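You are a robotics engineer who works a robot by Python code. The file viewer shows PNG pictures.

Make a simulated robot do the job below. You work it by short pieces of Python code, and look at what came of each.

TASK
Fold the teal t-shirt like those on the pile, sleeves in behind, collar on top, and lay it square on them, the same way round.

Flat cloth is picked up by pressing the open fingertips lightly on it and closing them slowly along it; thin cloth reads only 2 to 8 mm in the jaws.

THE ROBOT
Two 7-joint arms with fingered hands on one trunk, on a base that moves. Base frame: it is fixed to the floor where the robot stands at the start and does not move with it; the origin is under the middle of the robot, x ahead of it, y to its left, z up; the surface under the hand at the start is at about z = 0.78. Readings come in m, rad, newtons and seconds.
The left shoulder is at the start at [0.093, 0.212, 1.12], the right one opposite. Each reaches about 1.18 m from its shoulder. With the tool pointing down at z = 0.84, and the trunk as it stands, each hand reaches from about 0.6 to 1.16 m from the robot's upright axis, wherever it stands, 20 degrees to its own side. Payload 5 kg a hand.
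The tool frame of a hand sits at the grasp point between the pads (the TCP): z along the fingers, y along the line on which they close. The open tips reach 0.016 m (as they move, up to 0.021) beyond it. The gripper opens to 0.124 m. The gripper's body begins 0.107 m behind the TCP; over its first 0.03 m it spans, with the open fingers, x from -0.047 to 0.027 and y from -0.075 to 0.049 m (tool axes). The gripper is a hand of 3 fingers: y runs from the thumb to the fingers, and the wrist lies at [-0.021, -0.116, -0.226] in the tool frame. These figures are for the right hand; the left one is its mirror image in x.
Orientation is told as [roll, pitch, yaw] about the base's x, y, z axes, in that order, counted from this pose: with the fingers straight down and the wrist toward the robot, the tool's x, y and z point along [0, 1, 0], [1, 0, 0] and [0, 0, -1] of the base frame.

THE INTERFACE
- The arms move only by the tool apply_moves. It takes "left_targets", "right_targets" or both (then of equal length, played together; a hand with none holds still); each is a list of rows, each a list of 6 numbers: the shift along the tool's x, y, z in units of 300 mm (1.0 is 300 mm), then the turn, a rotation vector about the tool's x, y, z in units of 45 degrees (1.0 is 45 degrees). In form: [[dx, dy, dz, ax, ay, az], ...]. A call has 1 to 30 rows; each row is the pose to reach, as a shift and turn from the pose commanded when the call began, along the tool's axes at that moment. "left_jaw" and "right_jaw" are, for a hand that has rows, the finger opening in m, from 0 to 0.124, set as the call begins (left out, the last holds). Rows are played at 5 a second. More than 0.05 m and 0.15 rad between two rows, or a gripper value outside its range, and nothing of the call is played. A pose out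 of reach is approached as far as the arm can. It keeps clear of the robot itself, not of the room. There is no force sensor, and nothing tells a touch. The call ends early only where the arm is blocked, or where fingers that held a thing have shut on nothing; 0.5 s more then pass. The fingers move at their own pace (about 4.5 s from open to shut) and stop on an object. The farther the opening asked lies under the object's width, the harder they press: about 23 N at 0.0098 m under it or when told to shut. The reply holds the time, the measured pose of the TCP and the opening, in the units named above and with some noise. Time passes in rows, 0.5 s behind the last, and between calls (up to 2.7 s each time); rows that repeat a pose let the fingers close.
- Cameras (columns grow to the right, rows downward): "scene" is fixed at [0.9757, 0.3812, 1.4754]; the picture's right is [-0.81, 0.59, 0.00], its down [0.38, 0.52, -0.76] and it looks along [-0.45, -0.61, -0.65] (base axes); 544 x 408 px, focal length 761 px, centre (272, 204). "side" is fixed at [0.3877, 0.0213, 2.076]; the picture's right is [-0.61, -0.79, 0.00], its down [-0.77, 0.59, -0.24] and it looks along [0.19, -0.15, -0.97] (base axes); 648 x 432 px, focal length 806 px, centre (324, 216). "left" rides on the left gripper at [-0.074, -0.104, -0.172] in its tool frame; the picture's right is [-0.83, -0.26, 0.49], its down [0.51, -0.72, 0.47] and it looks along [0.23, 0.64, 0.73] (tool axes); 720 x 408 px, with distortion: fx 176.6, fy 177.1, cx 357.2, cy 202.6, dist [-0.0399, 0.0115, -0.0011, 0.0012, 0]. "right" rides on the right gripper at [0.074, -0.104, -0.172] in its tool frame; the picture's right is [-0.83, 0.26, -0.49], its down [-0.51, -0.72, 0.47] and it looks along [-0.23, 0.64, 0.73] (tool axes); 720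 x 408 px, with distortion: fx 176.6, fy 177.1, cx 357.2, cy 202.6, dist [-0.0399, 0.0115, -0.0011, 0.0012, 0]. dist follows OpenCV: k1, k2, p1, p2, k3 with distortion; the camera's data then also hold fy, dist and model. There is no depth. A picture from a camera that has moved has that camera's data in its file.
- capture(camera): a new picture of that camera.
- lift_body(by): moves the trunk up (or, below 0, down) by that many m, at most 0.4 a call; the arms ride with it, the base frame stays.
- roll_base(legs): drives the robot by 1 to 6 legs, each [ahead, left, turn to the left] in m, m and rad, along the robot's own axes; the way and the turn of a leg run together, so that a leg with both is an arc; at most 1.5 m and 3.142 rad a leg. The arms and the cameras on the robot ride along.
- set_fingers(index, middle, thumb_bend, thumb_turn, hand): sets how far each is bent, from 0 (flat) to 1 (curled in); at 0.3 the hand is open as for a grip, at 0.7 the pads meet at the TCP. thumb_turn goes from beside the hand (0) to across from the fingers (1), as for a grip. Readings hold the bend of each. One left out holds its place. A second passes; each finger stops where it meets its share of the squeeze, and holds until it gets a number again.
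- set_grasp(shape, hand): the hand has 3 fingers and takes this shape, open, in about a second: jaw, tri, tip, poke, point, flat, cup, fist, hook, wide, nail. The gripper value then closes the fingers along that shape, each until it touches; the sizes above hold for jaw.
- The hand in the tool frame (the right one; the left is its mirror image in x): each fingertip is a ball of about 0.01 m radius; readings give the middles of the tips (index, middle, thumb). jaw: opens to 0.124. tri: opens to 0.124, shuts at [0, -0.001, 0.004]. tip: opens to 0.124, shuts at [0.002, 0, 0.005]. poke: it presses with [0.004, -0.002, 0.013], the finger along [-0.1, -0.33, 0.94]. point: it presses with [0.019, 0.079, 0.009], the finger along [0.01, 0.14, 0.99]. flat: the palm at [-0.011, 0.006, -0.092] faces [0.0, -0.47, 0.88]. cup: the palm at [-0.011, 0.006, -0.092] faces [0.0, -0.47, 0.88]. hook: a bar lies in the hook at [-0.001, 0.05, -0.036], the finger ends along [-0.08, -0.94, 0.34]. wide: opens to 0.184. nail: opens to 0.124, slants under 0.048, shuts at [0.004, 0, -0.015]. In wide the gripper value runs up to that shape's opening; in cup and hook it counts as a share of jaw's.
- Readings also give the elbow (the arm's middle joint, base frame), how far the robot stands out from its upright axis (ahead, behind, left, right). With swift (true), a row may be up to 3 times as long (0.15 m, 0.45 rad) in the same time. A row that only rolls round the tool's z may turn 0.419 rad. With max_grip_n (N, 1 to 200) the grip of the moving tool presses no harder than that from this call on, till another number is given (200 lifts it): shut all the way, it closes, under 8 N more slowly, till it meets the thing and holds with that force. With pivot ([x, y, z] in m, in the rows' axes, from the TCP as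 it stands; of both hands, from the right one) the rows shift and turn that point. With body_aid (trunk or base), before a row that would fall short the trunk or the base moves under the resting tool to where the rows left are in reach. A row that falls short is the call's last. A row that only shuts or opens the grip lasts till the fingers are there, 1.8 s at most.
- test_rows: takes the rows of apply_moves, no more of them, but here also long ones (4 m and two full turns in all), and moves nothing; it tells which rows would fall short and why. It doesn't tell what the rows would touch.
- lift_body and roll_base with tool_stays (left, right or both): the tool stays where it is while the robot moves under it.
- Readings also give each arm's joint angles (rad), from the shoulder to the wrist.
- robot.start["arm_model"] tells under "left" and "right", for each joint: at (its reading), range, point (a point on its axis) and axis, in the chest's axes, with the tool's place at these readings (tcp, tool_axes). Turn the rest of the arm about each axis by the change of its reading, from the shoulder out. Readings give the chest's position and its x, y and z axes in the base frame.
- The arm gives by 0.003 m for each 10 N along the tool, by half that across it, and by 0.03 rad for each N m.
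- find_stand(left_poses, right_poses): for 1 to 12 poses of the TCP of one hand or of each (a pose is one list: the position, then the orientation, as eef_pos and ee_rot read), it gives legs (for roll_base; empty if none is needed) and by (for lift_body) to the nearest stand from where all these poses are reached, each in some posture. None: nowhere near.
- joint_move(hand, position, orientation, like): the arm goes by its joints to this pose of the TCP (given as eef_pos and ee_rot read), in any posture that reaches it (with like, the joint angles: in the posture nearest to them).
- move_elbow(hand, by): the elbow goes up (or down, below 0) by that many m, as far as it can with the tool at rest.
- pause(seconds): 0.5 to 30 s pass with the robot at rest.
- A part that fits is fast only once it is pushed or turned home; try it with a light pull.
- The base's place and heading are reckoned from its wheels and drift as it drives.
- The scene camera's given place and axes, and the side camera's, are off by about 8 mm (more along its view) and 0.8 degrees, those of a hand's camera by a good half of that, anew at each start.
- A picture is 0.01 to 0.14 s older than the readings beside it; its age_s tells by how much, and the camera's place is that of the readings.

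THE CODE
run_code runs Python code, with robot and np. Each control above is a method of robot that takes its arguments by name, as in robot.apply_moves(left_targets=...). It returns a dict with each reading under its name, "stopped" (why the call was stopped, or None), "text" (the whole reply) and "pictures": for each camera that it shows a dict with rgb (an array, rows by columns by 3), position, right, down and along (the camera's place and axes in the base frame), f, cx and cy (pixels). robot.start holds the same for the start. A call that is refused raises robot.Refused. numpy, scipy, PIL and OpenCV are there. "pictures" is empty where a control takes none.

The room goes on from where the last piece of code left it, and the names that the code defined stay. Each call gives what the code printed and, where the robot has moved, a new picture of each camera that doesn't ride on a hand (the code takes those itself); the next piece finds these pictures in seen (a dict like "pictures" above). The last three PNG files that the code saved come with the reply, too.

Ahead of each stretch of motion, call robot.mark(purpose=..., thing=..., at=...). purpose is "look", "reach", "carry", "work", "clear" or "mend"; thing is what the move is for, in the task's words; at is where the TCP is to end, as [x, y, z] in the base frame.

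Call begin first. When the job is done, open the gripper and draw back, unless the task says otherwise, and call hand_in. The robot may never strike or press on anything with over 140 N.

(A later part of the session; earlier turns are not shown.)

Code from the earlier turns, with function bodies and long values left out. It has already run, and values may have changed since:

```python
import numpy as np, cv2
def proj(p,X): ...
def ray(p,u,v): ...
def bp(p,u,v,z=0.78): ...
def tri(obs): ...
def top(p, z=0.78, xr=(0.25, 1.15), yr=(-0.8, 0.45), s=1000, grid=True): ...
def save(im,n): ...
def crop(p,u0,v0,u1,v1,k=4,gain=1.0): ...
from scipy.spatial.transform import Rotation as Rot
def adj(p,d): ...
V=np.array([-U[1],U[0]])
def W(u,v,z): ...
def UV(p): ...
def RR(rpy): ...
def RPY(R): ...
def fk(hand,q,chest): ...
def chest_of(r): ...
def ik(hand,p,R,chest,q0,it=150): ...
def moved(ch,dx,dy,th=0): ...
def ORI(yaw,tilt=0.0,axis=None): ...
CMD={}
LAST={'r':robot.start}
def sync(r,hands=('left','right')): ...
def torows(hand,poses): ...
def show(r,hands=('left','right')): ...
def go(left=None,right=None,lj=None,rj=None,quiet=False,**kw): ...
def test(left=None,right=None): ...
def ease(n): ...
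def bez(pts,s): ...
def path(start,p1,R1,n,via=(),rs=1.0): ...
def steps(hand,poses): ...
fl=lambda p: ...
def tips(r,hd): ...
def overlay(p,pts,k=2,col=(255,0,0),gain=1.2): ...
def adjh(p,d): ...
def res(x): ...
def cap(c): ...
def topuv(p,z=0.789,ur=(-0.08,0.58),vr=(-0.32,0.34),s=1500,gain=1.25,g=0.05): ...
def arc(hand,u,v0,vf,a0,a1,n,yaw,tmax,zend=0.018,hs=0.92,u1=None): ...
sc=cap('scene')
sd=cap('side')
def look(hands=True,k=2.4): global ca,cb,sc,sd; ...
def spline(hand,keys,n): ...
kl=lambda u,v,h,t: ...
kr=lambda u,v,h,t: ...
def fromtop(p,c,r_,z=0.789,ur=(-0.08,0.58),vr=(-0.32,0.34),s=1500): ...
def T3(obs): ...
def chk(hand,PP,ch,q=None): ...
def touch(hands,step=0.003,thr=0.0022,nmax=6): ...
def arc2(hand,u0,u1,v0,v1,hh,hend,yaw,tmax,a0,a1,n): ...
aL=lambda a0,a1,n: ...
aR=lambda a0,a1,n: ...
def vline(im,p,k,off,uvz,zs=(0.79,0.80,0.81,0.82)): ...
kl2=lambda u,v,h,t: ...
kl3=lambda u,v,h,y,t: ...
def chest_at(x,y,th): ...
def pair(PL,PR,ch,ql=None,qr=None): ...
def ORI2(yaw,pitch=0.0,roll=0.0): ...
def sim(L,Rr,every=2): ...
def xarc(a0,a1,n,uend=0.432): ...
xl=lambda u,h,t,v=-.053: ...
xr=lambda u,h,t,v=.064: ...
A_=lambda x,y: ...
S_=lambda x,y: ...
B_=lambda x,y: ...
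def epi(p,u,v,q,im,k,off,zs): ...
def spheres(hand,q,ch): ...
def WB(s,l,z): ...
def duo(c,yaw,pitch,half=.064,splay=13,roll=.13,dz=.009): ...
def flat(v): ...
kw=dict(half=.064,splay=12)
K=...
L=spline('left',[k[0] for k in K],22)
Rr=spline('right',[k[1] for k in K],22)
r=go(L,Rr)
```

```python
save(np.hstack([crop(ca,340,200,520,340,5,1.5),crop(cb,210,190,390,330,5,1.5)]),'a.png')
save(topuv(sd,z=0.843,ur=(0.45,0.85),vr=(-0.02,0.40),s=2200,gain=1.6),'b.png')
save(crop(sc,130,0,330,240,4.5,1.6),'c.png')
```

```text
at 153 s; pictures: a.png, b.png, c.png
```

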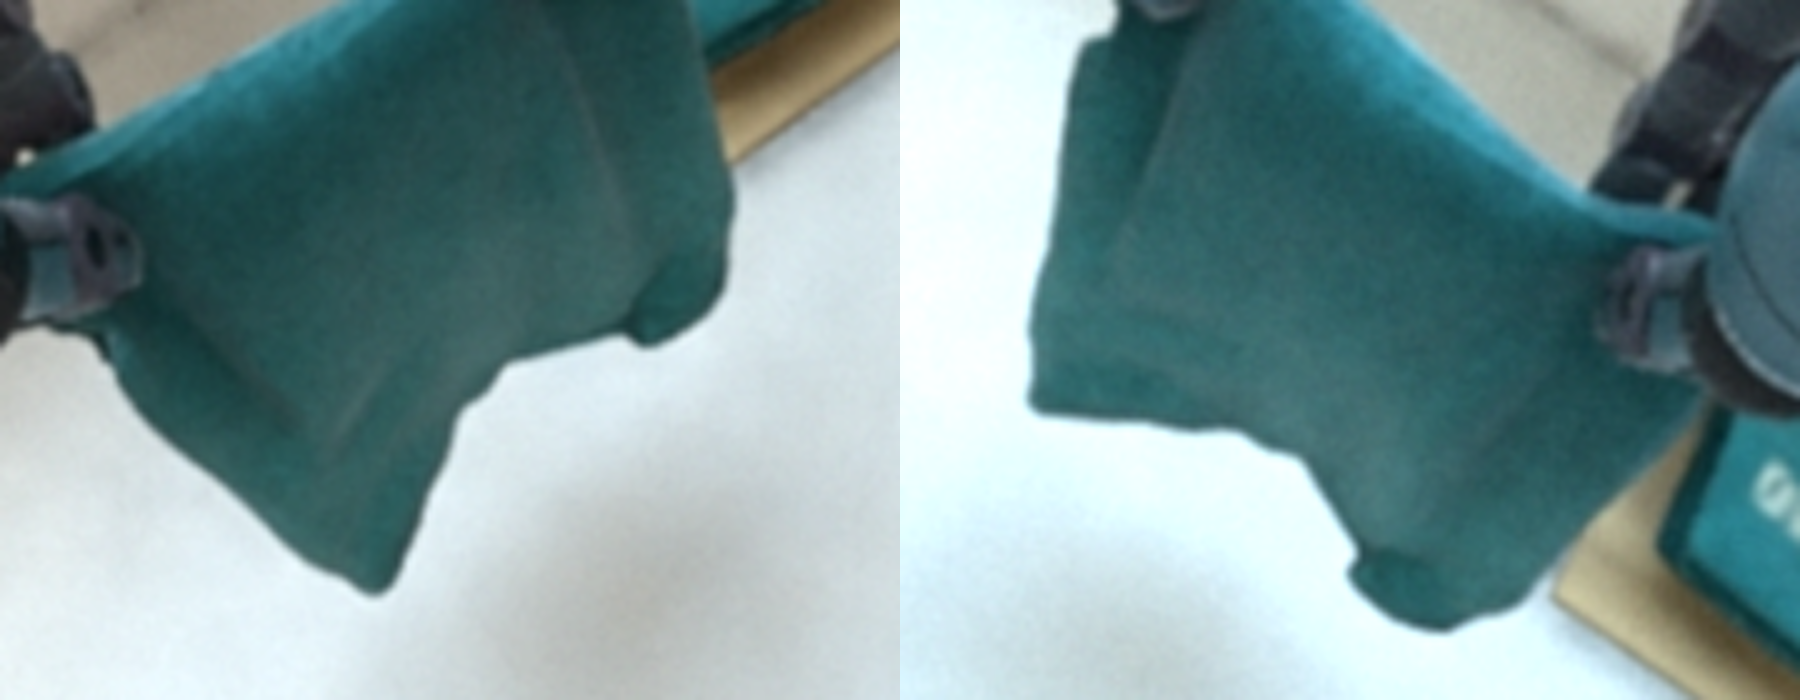

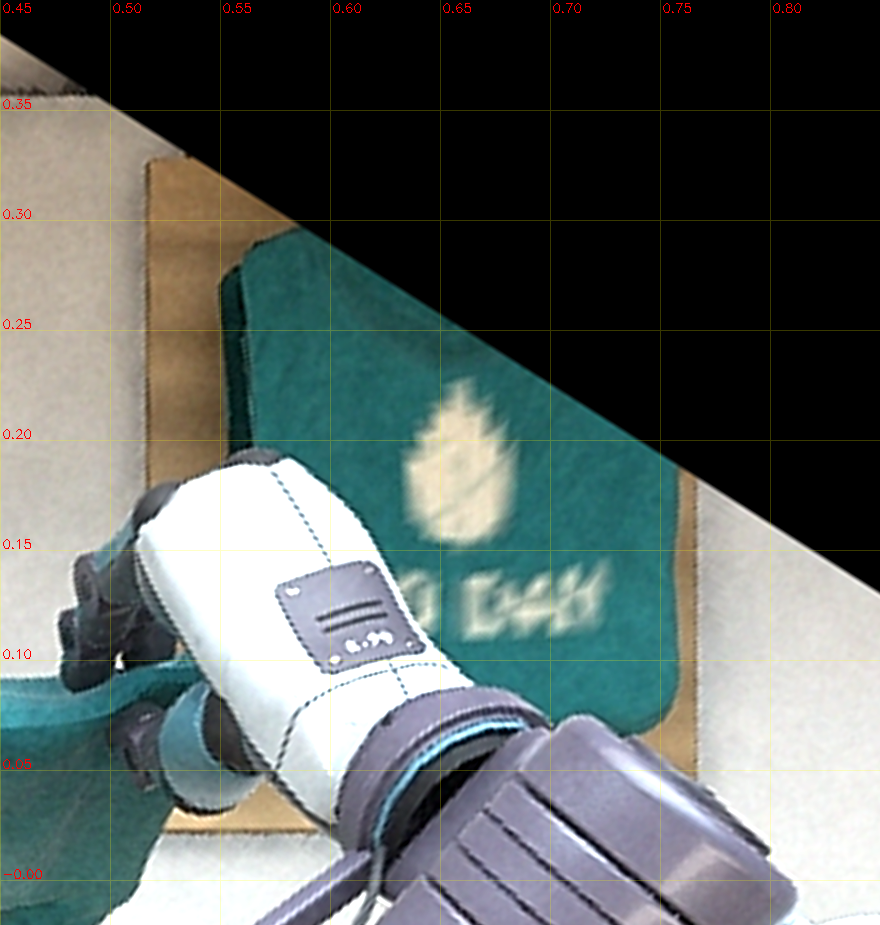

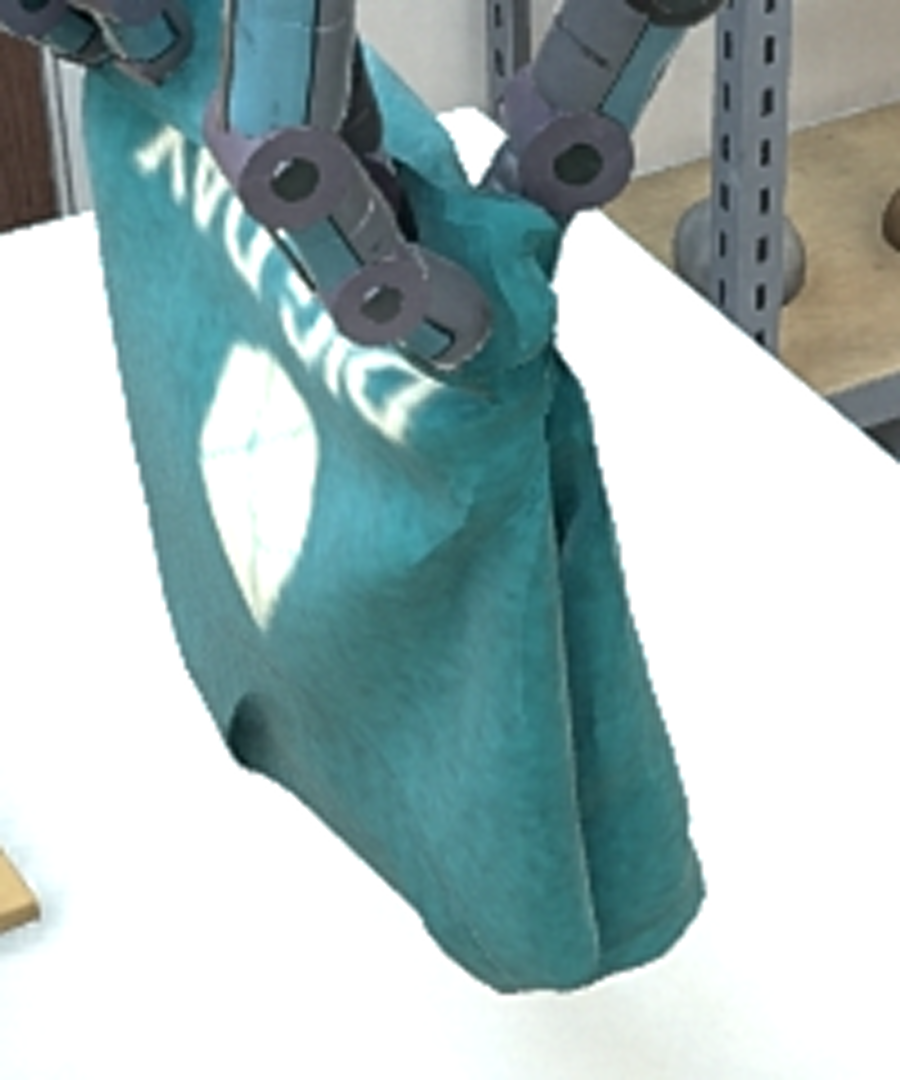

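```python
def A_(x,y): return (ca,340+x/5-.4,200+y/5-.4)
def B_(x,y): return (cb,210+(x-900)/5-.4,190+y/5-.4)
def C_(x,y): return (sc,130+x/4.5-.4,y/4.5-.4)
print('hem left corner',T3([A_(376,594),B_(1032,408)]), T3([A_(376,594),B_(1032,408),C_(704,895)]))
print('hem right curl',T3([A_(640,344),B_(1350,575)]))
print('hem mid',T3([A_(503,366),B_(1300,458)]))
# the collar face in the scene camera, taken on the plane v = 0.025
def onv(o,v):
    p,x,y=o; d=ray(p,x,y); c=p['position']; t=(v-UV(c)[1])/(d[:2]@V[:2]); X=c+t*d; return np.r_[UV(X),X[2]].round(4)
for nm,o in [('left shoulder',C_(590,985)),('left neck',C_(500,992)),('collar mid',C_(240,700)),('drop tip',C_(262,630)),('drop base',C_(255,345)),('text L',C_(400,442)),('text R',C_(140,165))]:
    print(nm,[onv(o,v) for v in(0.0,0.015,0.03)])
# pile
im=topuv(cb,z=0.843,ur=(0.45,0.85),vr=(-0.02,0.40),s=1600,gain=1.3)
im2=topuv(sc,z=0.843,ur=(0.45,0.85),vr=(-0.02,0.40),s=1600,gain=1.5)
im3=topuv(ca,z=0.843,ur=(0.45,0.85),vr=(-0.02,0.40),s=1600,gain=1.5)
save(np.hstack([im,im2,im3]),'a.png')
```

```text
hem left corner (array([ 0.3056, -0.0601,  0.9326]), [0.0006, 0.0006]) (array([ 0.3047, -0.0578,  0.9246]), [0.0014, 0.0014, 0.002])
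hem right curl (array([ 0.4246, -0.0478,  0.9456]), [0.0008, 0.0008])
hem mid (array([ 0.3871, -0.025 ,  0.9335]), [0.0015, 0.0015])
left shoulder [array([ 0.2653, -0.    ,  0.9527]), array([0.24  , 0.015 , 0.9795]), array([0.2147, 0.03  , 1.0062])]
left neck [array([0.3073, 0.    , 0.9177]), array([0.2798, 0.015 , 0.9463]), array([0.2522, 0.03  , 0.9748])]
collar mid [array([ 0.447 , -0.    ,  0.9126]), array([0.4122, 0.015 , 0.9414]), array([0.3774, 0.03  , 0.9703])]
drop tip [array([ 0.4292, -0.    ,  0.9468]), array([0.3954, 0.015 , 0.9738]), array([0.3615, 0.03  , 1.0009])]
drop base [array([ 0.4205, -0.    ,  1.0355]), array([0.3871, 0.015 , 1.0579]), array([0.3537, 0.03  , 1.0803])]
text L [array([0.3472, 0.    , 1.0498]), array([0.3176, 0.015 , 1.0714]), array([0.288 , 0.03  , 1.0931])]
text R [array([0.4804, 0.    , 1.0544]), array([0.4439, 0.015 , 1.0759]), array([0.4073, 0.03  , 1.0973])]
at 153 s; pictures: a.png
```

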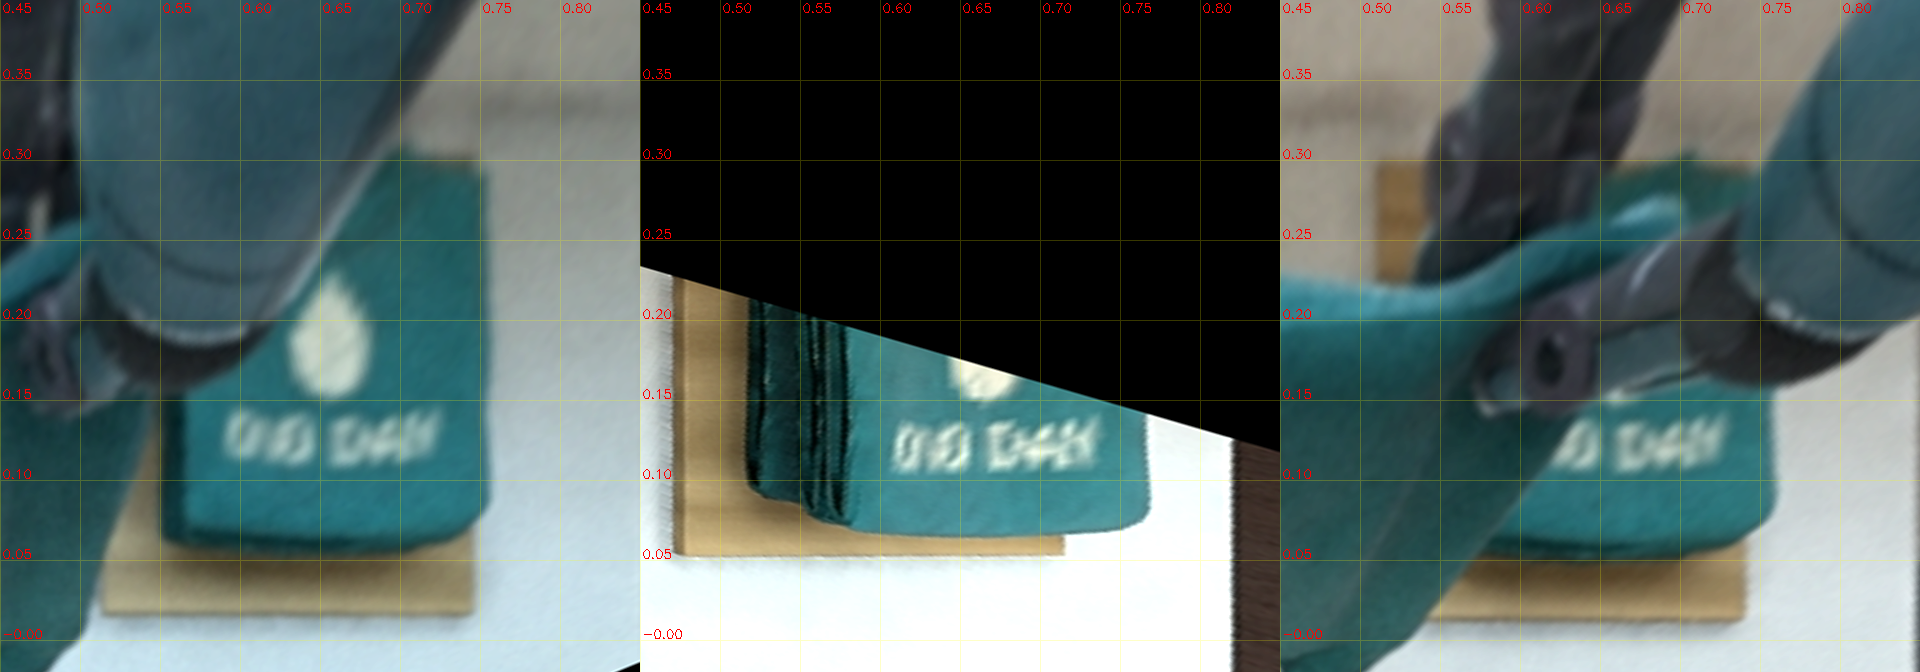

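```python
def fromim(p,x,y,x0,ur0=0.45,vr1=0.40,s=1600,z=0.843):
    X=W(ur0+(x-x0)/s,vr1-y/s,z); q=proj(p,X); return (p,float(q[0]),float(q[1]))
# centroid of the word DAY and of the drop in each view
def cent(p,box,z=0.843):
    im=topuv(p,z=z,ur=(0.45,0.85),vr=(-0.02,0.40),s=1600,gain=1.0,g=10).astype(float)
    u0,u1,v0,v1=box; x0,x1,y0,y1=[int(t) for t in((u0-.45)*1600,(u1-.45)*1600,(.4-v1)*1600,(.4-v0)*1600)]
    w=im[y0:y1,x0:x1,0]; w=np.clip(w-np.percentile(w,40)-8,0,None); yy,xx=np.mgrid[y0:y1,x0:x1]
    return fromim(p,(w*xx).sum()/w.sum(),(w*yy).sum()/w.sum(),0)
o_day=[cent(sd,(.655,.735,.10,.148)),cent(cb,(.652,.732,.10,.148)),cent(sc,(.664,.746,.097,.144)),cent(ca,(.655,.735,.10,.146))]
print('DAY',T3(o_day)); print('no scene',T3([o_day[0],o_day[1],o_day[3]])); print('side+scene',T3([o_day[0],o_day[2]]))
o_dr=[cent(sd,(.625,.69,.148,.235)),cent(cb,(.627,.69,.148,.23))]
for z in(.843,.85,.855): print(z,[UV(bp(*o,z)).round(4) for o in o_dr],[UV(bp(*o,z)).round(4) for o in o_day])
```

```text
DAY (array([0.688 , 0.1224, 0.848 ]), [0.0016, 0.0026, 0.0024, 0.0032])
no scene (array([0.6913, 0.125 , 0.8412]), [0.0011, 0.0022, 0.0029])
side+scene (array([0.6876, 0.1234, 0.8508]), [0.0002, 0.0002])
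0.843 [array([0.6587, 0.1847]), array([0.656 , 0.1853])] [array([0.6907, 0.1256]), array([0.6882, 0.1251]), array([0.6993, 0.1215]), array([0.6915, 0.1216])]
0.85 [array([0.6559, 0.1821]), array([0.6521, 0.1804])] [array([0.6878, 0.1234]), array([0.6837, 0.1212]), array([0.689 , 0.1234]), array([0.6858, 0.1176])]
0.855 [array([0.654 , 0.1803]), array([0.6492, 0.1769])] [array([0.6857, 0.1219]), array([0.6805, 0.1184]), array([0.6816, 0.1247]), array([0.6818, 0.1148])]
at 153 s; pictures: none, as the robot has not moved
```

```python
r=LAST['r']
def simat(dx,dy,dth,keys,n=8,verbose=True):
    r=LAST['r']; ch0=chest_of(r); b=np.array(r['robot x, y, heading'])
    Rz=Rot.from_euler('z',dth).as_matrix(); o=np.array([b[0],b[1],0]); T=lambda p:Rz@(p-o)+o+[dx,dy,0]
    ch=(T(ch0[0]),Rz@ch0[1]); st={h:(T(CMD[h][0]),Rz@CMD[h][1]) for h in('left','right')}
    q={h:r[h+'_joint angles'] for h in st}
    print('base',(b+[dx,dy,dth]).round(3),'hands at uv',UV((st['left'][0]+st['right'][0])/2).round(3))
    for k in keys:
        res={}
        for i,h in enumerate(('left','right')):
            for pp in path(st[h],*k[i],n):
                A=ik(h,*pp,ch,q[h],it=6); q[h]=A[0]
            A=ik(h,*k[i],ch,q[h],it=10); q[h]=A[0]; st[h]=k[i]; res[h]=A
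        Sa,Sb=spheres('left',q['left'],ch),spheres('right',q['right'],ch)
        d=min((np.linalg.norm(x[0]-y[0])-x[1]-y[1],i,j) for i,x in enumerate(Sa) for j,y in enumerate(Sb))
        low=min(s[0][2]-s[1] for s in Sa[:7]+Sb[:7] if s[0][0]+s[1]>0.25)
        wall=0.384-max(UV(s[0])[1]+s[1] for s in Sa+Sb)
        A,B=res['left'],res['right']
        print('  gap',round(d[0],3),'mg',round(A[3],2),round(B[3],2),'e',round(A[1],3),round(B[1],3),'elb',A[4][3].round(2),B[4][3].round(2),'low',round(low,3),'wall',round(wall,3))
PU=0.657
keys=[duo(W(PU,.33,1.09),0,-.5,**kw),duo(W(PU,.27,1.04),0,-.55,**kw),duo(W(PU,.16,.95),0,-.6,**kw),duo(W(PU,.075,.875),0,-.65,**kw),duo(W(PU,.0,.89),0,-.6,**kw)]
for dx,dy,dth in[(0.04,-0.29,0),(0.04,-0.39,0),(0.08,-0.34,0),(0.0,-0.34,0),(0.04,-0.34,0)]:
    simat(dx,dy,dth,keys)
```

```text
base [-0.048 -0.319  0.002] hands at uv [0.653 0.075]
  gap 0.032 mg 0.71 0.97 e 0.0 0.0 elb [0.49 0.01 1.23] [ 0.36 -0.85  1.12] low 1.042 wall 0.014
  gap 0.032 mg 0.8 0.77 e 0.0 0.0 elb [0.47 0.04 1.17] [ 0.31 -0.88  1.09] low 1.008 wall 0.076
  gap 0.032 mg 0.68 0.5 e 0.0 0.0 elb [0.43 0.09 1.08] [ 0.23 -0.91  1.04] low 0.963 wall 0.189
  gap 0.032 mg 0.55 0.37 e 0.0 0.0 elb [0.37 0.1  1.  ] [ 0.15 -0.93  1.01] low 0.905 wall 0.276
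  gap 0.032 mg 0.36 0.19 e 0.0 0.0 elb [0.35 0.12 0.98] [ 0.12 -0.95  1.04] low 0.9 wall 0.349
base [-0.048 -0.419  0.002] hands at uv [0.752 0.084]
  gap 0.032 mg 0.89 0.95 e 0.0 0.0 elb [ 0.46 -0.01  1.23] [ 0.4  -0.9   1.12] low 1.037 wall 0.014
  gap 0.032 mg 0.87 0.75 e 0.0 0.0 elb [0.44 0.02 1.17] [ 0.36 -0.93  1.08] low 0.998 wall 0.076
  gap 0.032 mg 0.6 0.49 e 0.0 0.0 elb [0.38 0.07 1.08] [ 0.28 -0.96  1.02] low 0.941 wall 0.189
  gap 0.032 mg 0.46 0.36 e 0.0 0.0 elb [0.32 0.09 1.01] [ 0.22 -0.97  0.98] low 0.898 wall 0.276
  gap 0.032 mg 0.28 0.18 e 0.0 0.0 elb [0.29 0.11 1.01] [ 0.2  -0.99  0.98] low 0.905 wall 0.349
base [-0.008 -0.369  0.002] hands at uv [0.699 0.119]
  gap 0.032 mg 0.85 0.82 e 0.0 0.0 elb [0.51 0.02 1.23] [ 0.4  -0.9   1.12] low 1.036 wall 0.014
  gap 0.032 mg 0.79 0.63 e 0.0 0.0 elb [0.49 0.05 1.17] [ 0.35 -0.92  1.08] low 1.003 wall 0.076
  gap 0.032 mg 0.53 0.39 e 0.0 0.0 elb [0.44 0.09 1.08] [ 0.27 -0.96  1.04] low 0.959 wall 0.189
  gap 0.032 mg 0.41 0.27 e 0.0 0.0 elb [0.38 0.11 1.  ] [ 0.21 -0.97  1.01] low 0.907 wall 0.276
  gap 0.032 mg 0.23 0.1 e 0.0 0.0 elb [0.35 0.12 0.99] [ 0.18 -0.99  1.02] low 0.906 wall 0.349
base [-0.088 -0.369  0.002] hands at uv [0.706 0.04 ]
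  gap 0.032 mg 0.74 1.06 e 0.0 0.0 elb [ 0.45 -0.03  1.23] [ 0.36 -0.85  1.12] low 1.044 wall 0.014
  gap 0.032 mg 0.84 0.87 e 0.0 0.0 elb [0.42 0.01 1.17] [ 0.32 -0.88  1.08] low 1.003 wall 0.076
  gap 0.032 mg 0.74 0.59 e 0.0 0.0 elb [0.37 0.06 1.08] [ 0.24 -0.92  1.02] low 0.945 wall 0.189
  gap 0.032 mg 0.59 0.45 e 0.0 0.0 elb [0.32 0.09 1.01] [ 0.16 -0.94  0.98] low 0.904 wall 0.276
  gap 0.032 mg 0.4 0.26 e 0.0 0.0 elb [0.29 0.11 1.  ] [ 0.14 -0.96  1.  ] low 0.917 wall 0.349
base [-0.048 -0.369  0.002] hands at uv [0.702 0.079]
  gap 0.032 mg 0.8 0.95 e 0.0 0.0 elb [ 0.48 -0.    1.23] [ 0.38 -0.87  1.12] low 1.039 wall 0.014
  gap 0.032 mg 0.89 0.75 e 0.0 0.0 elb [0.45 0.03 1.17] [ 0.34 -0.9   1.08] low 1.002 wall 0.076
  gap 0.032 mg 0.63 0.49 e 0.0 0.0 elb [0.4  0.08 1.08] [ 0.25 -0.94  1.03] low 0.951 wall 0.189
  gap 0.032 mg 0.5 0.36 e 0.0 0.0 elb [0.35 0.1  1.01] [ 0.19 -0.95  0.99] low 0.907 wall 0.276
  gap 0.032 mg 0.31 0.18 e 0.0 0.0 elb [0.32 0.12 0.99] [ 0.16 -0.97  1.01] low 0.913 wall 0.349
at 153 s; pictures: none, as the robot has not moved
```

```python
robot.mark(purpose='carry',thing='folded teal t-shirt',at=fl(W(PU,0.036,1.115)))
r=robot.roll_base(legs=[[0.0,-0.292,0.0]])
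LAST['r']=r
print(r['stopped'],r['text'])
prevCMD={h:CMD[h] for h in CMD}
sync(r)
for h in('left','right'): print(h,UV(CMD[h][0]).round(4),CMD[h][0][2])
look()
save(topuv(sd,z=0.848,ur=(0.40,0.90),vr=(-0.12,0.40),s=1800,gain=1.5),'b.png')
```

```text
None t: 156.1
left_eef_pos: [0.6446, -0.4187, 1.111]
left_ee_rot: [-0.108, -0.1, -0.298]
left_width: 0.0
left_shape: jaw
left_bend: [0.7, 0.71, 0.67, 1.0]
left_fingertips: [[-0.0093, 0.0093, 0.0051], [0.0149, 0.0033, 0.0054], [-0.0054, -0.0163, 0.0038]]
left_joint angles: [2.211, 0.511, -1.632, 1.902, 1.07, -1.147, 1.269]
left_elbow: [0.4082, 0.091, 1.325]
right_eef_pos: [0.6342, -0.5435, 1.1188]
right_ee_rot: [0.112, -0.1, 0.124]
right_width: 0.0029
right_shape: jaw
right_bend: [0.7, 0.68, 0.66, 1.0]
right_fingertips: [[0.009, 0.0072, 0.0054], [-0.0156, 0.0108, 0.0061], [-0.004, -0.0162, 0.0024]]
right_joint angles: [1.623, 1.014, -0.885, 2.072, 1.056, -1.377, 0.84]
right_elbow: [0.2471, -0.9268, 1.1602]
trunk travel left (down, up): [-0.443, 0.121]
robot x, y, heading: [-0.0882, -0.323, 0.004]
stands out: [0.79, 0.26, 0.49, 0.7]
chest position: [-0.036, -0.3249, 1.2581]
chest axes: [[0.8961, 0.0033, -0.4438], [-0.004, 1.0, -0.0006], [0.4438, 0.0023, 0.8961]]
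left [0.5975 0.034 ] 1.111
right [0.7227 0.0351] 1.1188
at 156 s; pictures: scene, side, a.png, c.png, b.png
```

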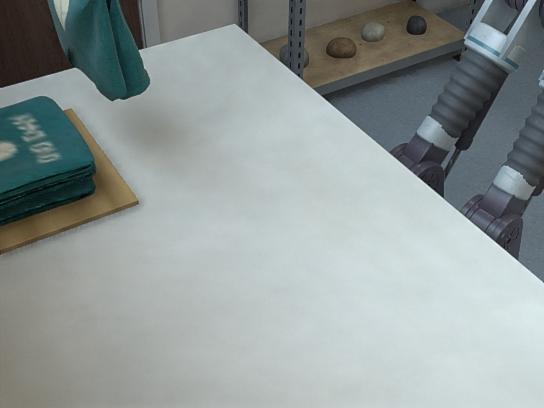

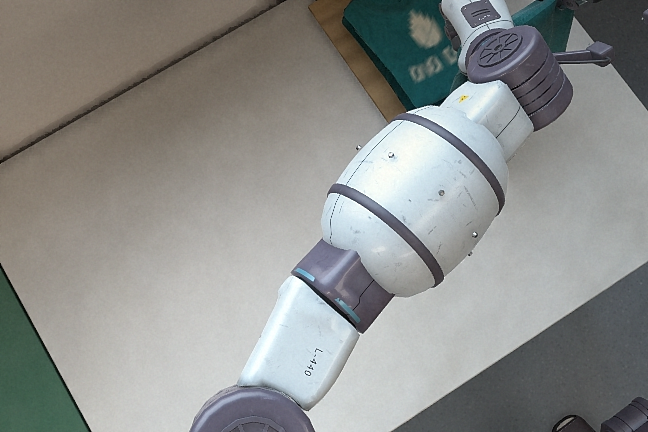

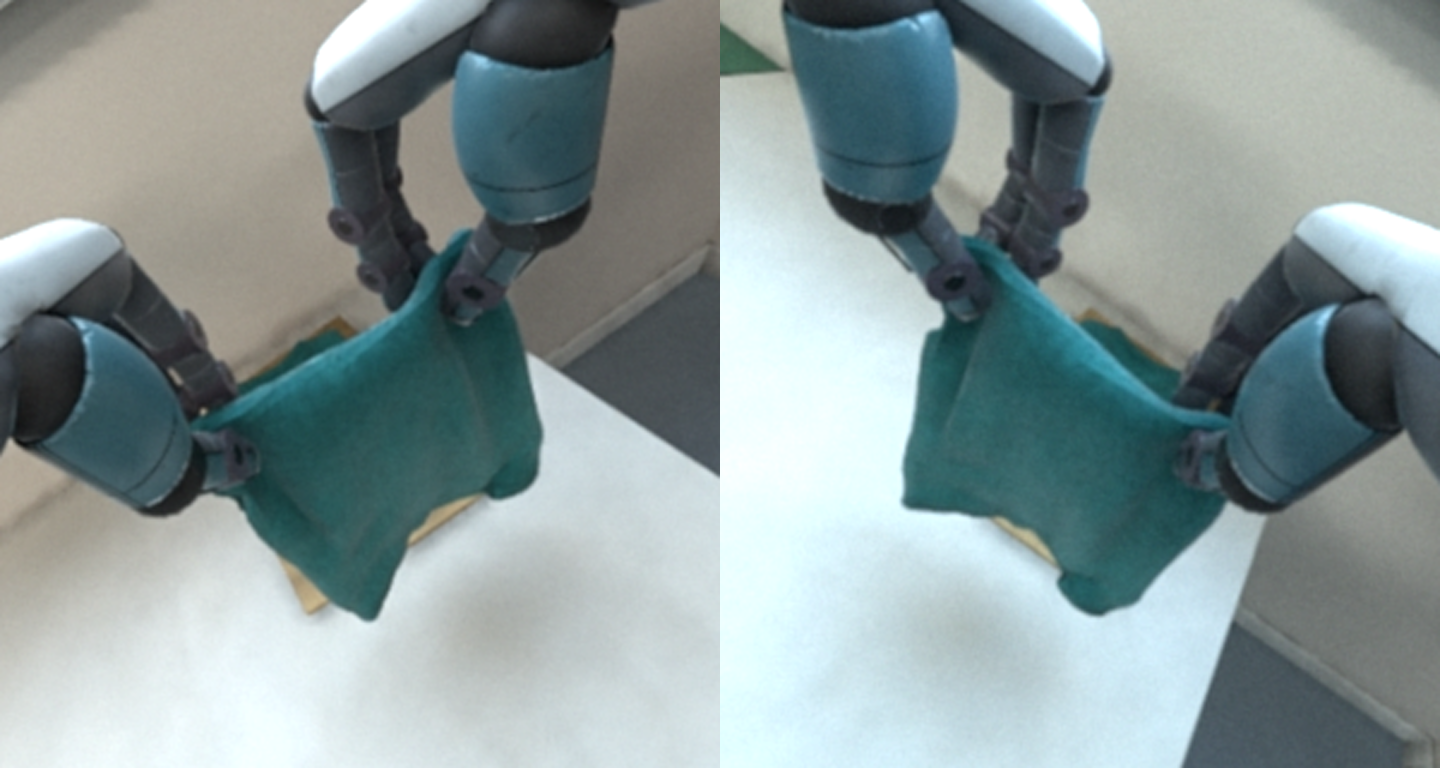

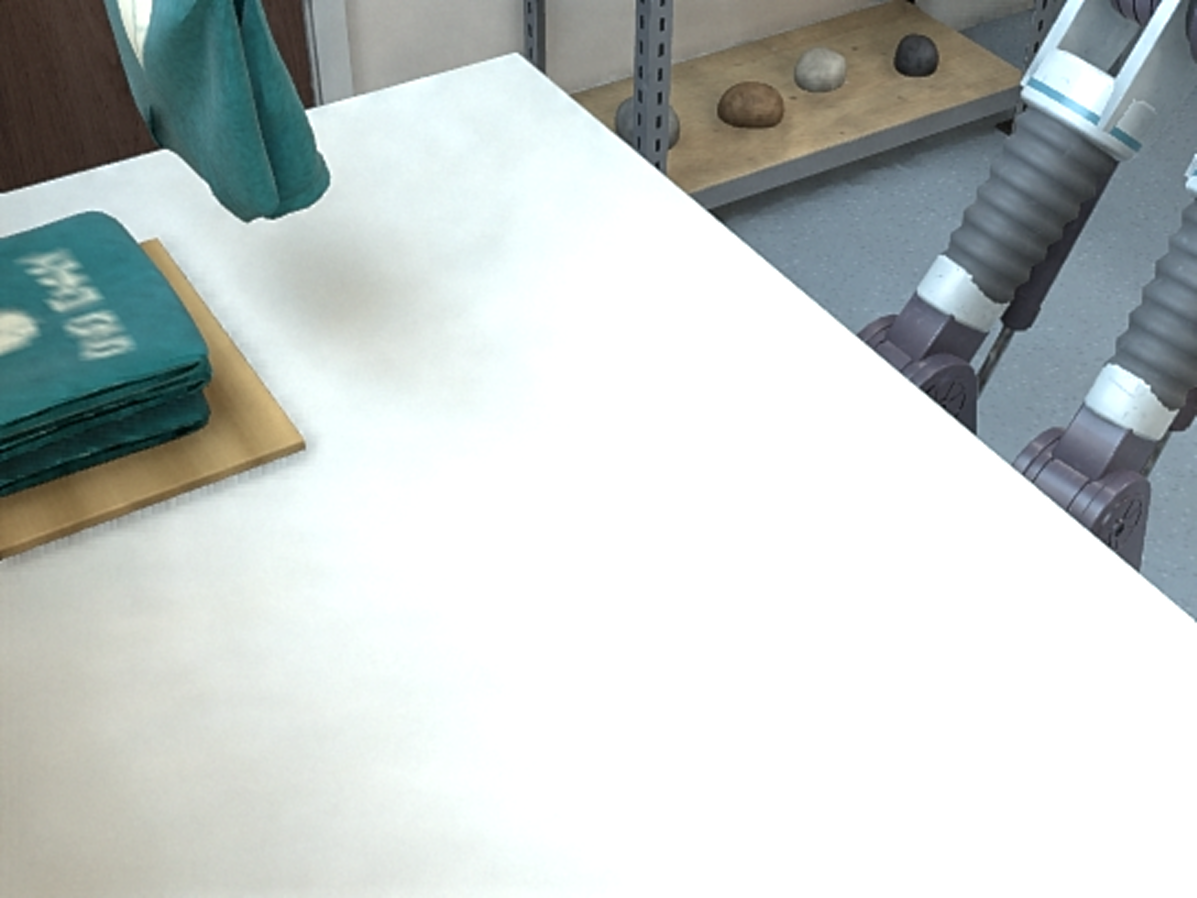

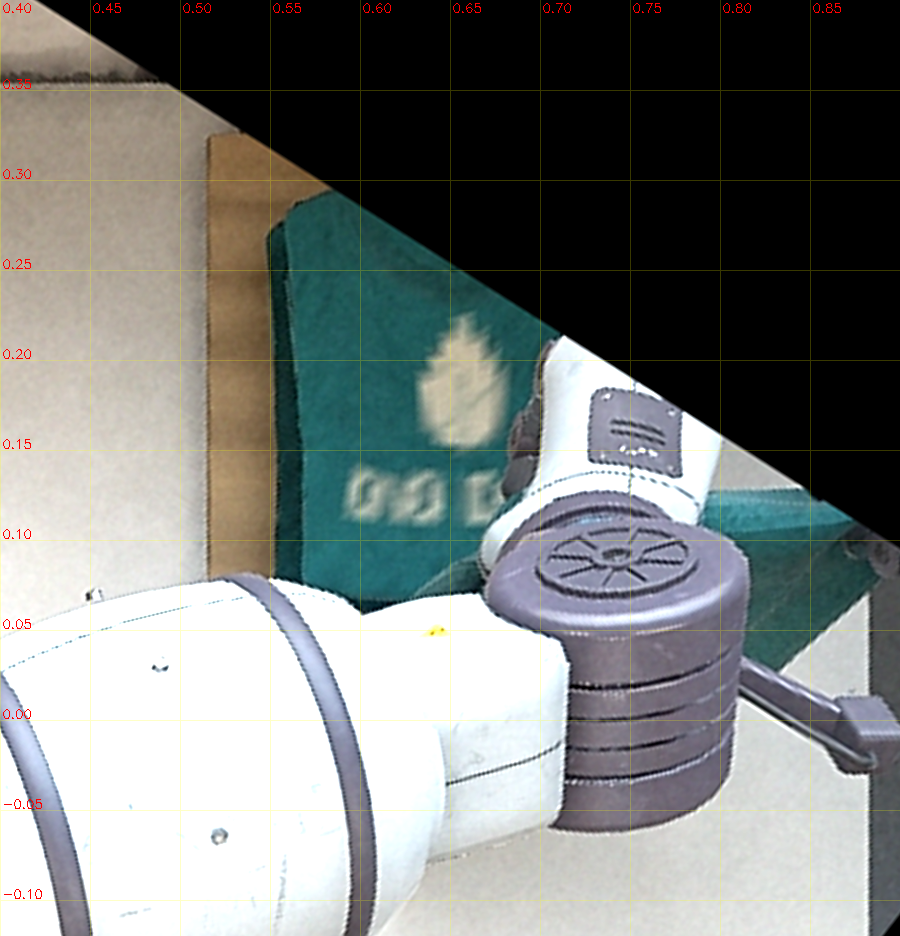

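```python
ims=[topuv(p,z=0.793,ur=(0.42,0.95),vr=(-0.06,0.44),s=1700,gain=1.3) for p in(ca,cb)]
save(np.hstack(ims),'a.png')
save(topuv(sd,z=0.793,ur=(0.42,0.95),vr=(-0.06,0.44),s=1700,gain=1.3),'b.png')
```

```text
at 156 s; pictures: a.png, b.png
```

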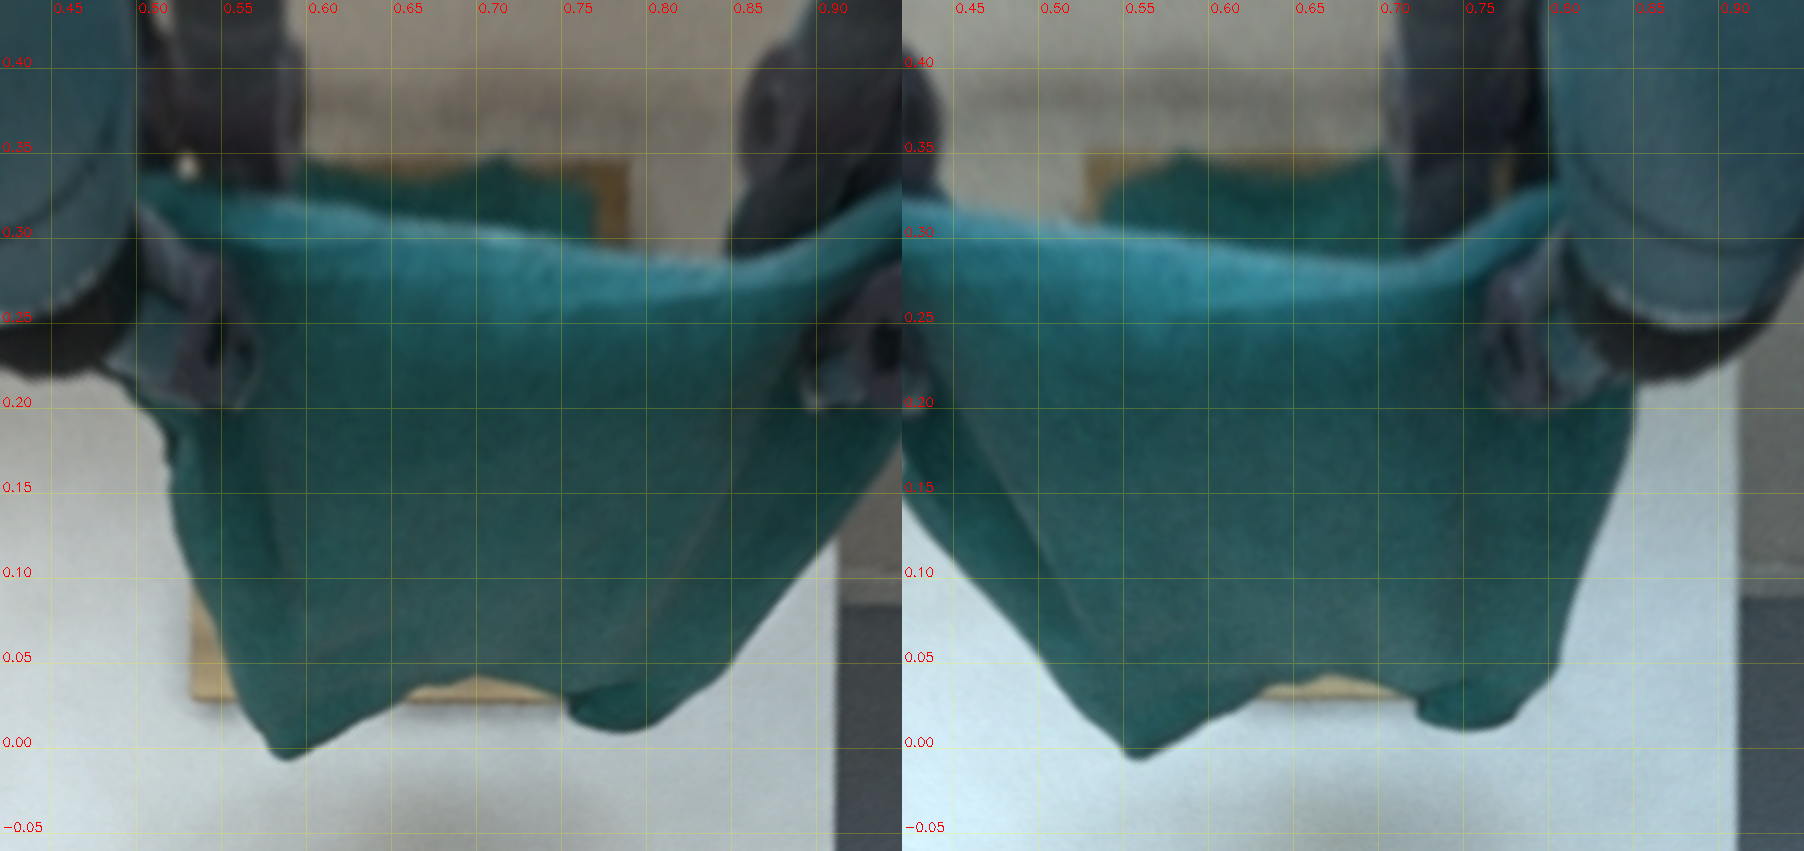

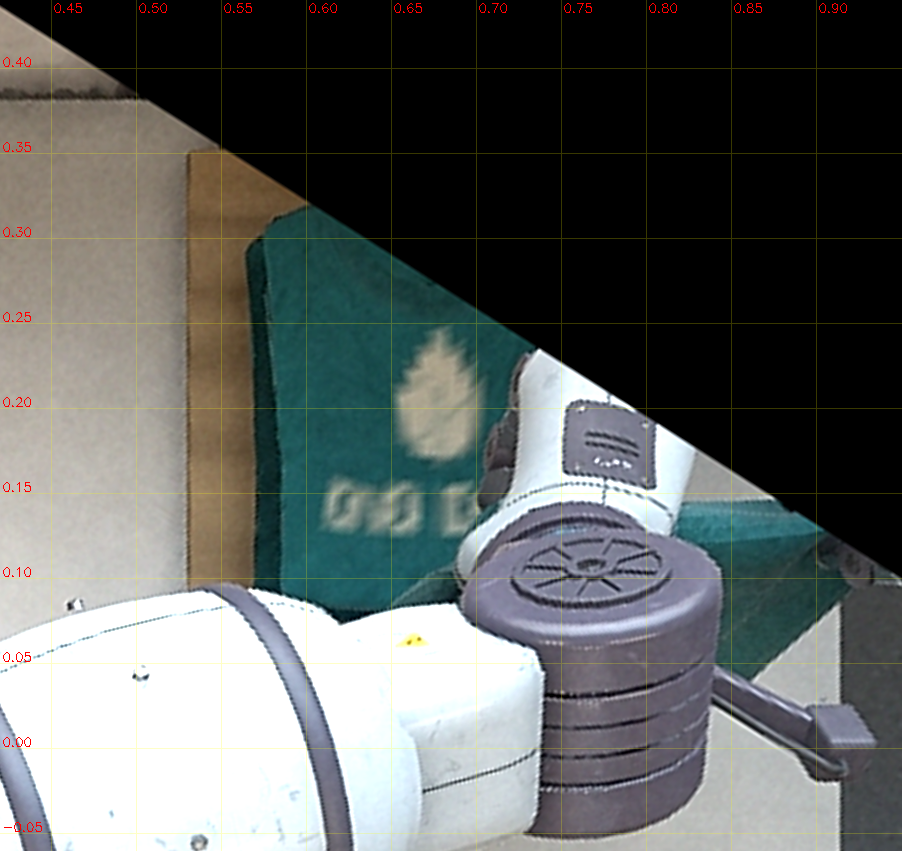

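```python
PU=0.655
K=[duo(W(PU,.18,1.112),0,-.32,**kw),duo(W(PU,.325,1.095),0,-.55,**kw)]
L=path(CMD['left'],*K[1][0],18,via=[K[0][0][0]]); Rr=path(CMD['right'],*K[1][1],18,via=[K[0][1][0]])
print(steps('left',L),steps('right',Rr))
sim(L,Rr,every=6)
t=robot.test_rows(left_targets=torows('left',L),right_targets=torows('right',Rr))['text']; print(t)
if t.startswith('every row'):
    robot.mark(purpose='carry',thing='folded teal t-shirt',at=fl(W(PU,.325,1.095)))
    r=go(L,Rr)
    look()
    save(np.hstack([crop(ca,280,130,580,408,3,1.5),crop(cb,140,130,440,408,3,1.5)]),'a.png')
    save(crop(sd,250,0,648,220,3,1.5),'b.png')
    print(r['left_fingertips'],r['right_fingertips'],r['left_elbow'],r['right_elbow'])
```

```text
(np.float64(0.0202), 0.031) (np.float64(0.0201), 0.031)
0 gap 0.03 (6, 6) mg 0.63 0.46 e 0.0 0.0 elb [0.41 0.09 1.31] [ 0.25 -0.93  1.16] low 1.083 wall 0.285
6 gap 0.031 (6, 6) mg 0.81 0.63 e 0.0 0.0 elb [0.43 0.07 1.26] [ 0.28 -0.9   1.16] low 1.08 wall 0.195
12 gap 0.032 (6, 6) mg 0.76 0.88 e 0.0 0.0 elb [0.44 0.02 1.22] [ 0.32 -0.87  1.14] low 1.061 wall 0.085
17 gap 0.032 (6, 6) mg 0.68 1.06 e 0.0 0.0 elb [ 0.45 -0.02  1.19] [ 0.34 -0.83  1.13] low 1.052 wall 0.022
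every row is in reach
left fingertips at the last pose, as now bent (base frame): [[0.942, -0.452, 1.091], [0.946, -0.428, 1.088], [0.922, -0.441, 1.079]]
right fingertips at the last pose, as now bent (base frame): [[0.931, -0.556, 1.099], [0.938, -0.581, 1.1], [0.912, -0.573, 1.089]]
t 160.3 stopped None
  left [ 0.9338 -0.4419  1.0901] uv [0.5941 0.3241] err mm [-1.2 -3.  -0.4] rot err [ 0.001  0.002 -0.003] w 0.0 bend [0.69, 0.71, 0.67, 1.0]
  right [ 0.9227 -0.5668  1.0994] uv [0.7195 0.3245] err mm [-0.6 -0.4 -0.1] rot err [-0.     0.001  0.003] w 0.0029 bend [0.7, 0.68, 0.66, 1.0]
[[-0.0089, 0.0105, 0.0058], [0.0149, 0.0033, 0.0054], [-0.0046, -0.0152, 0.0031]] [[0.009, 0.0072, 0.0054], [-0.0156, 0.0108, 0.0061], [-0.004, -0.0162, 0.0024]] [0.45, -0.0149, 1.2561] [0.3401, -0.8289, 1.118]
at 160 s; pictures: scene, side, c.png, a.png, b.png
```

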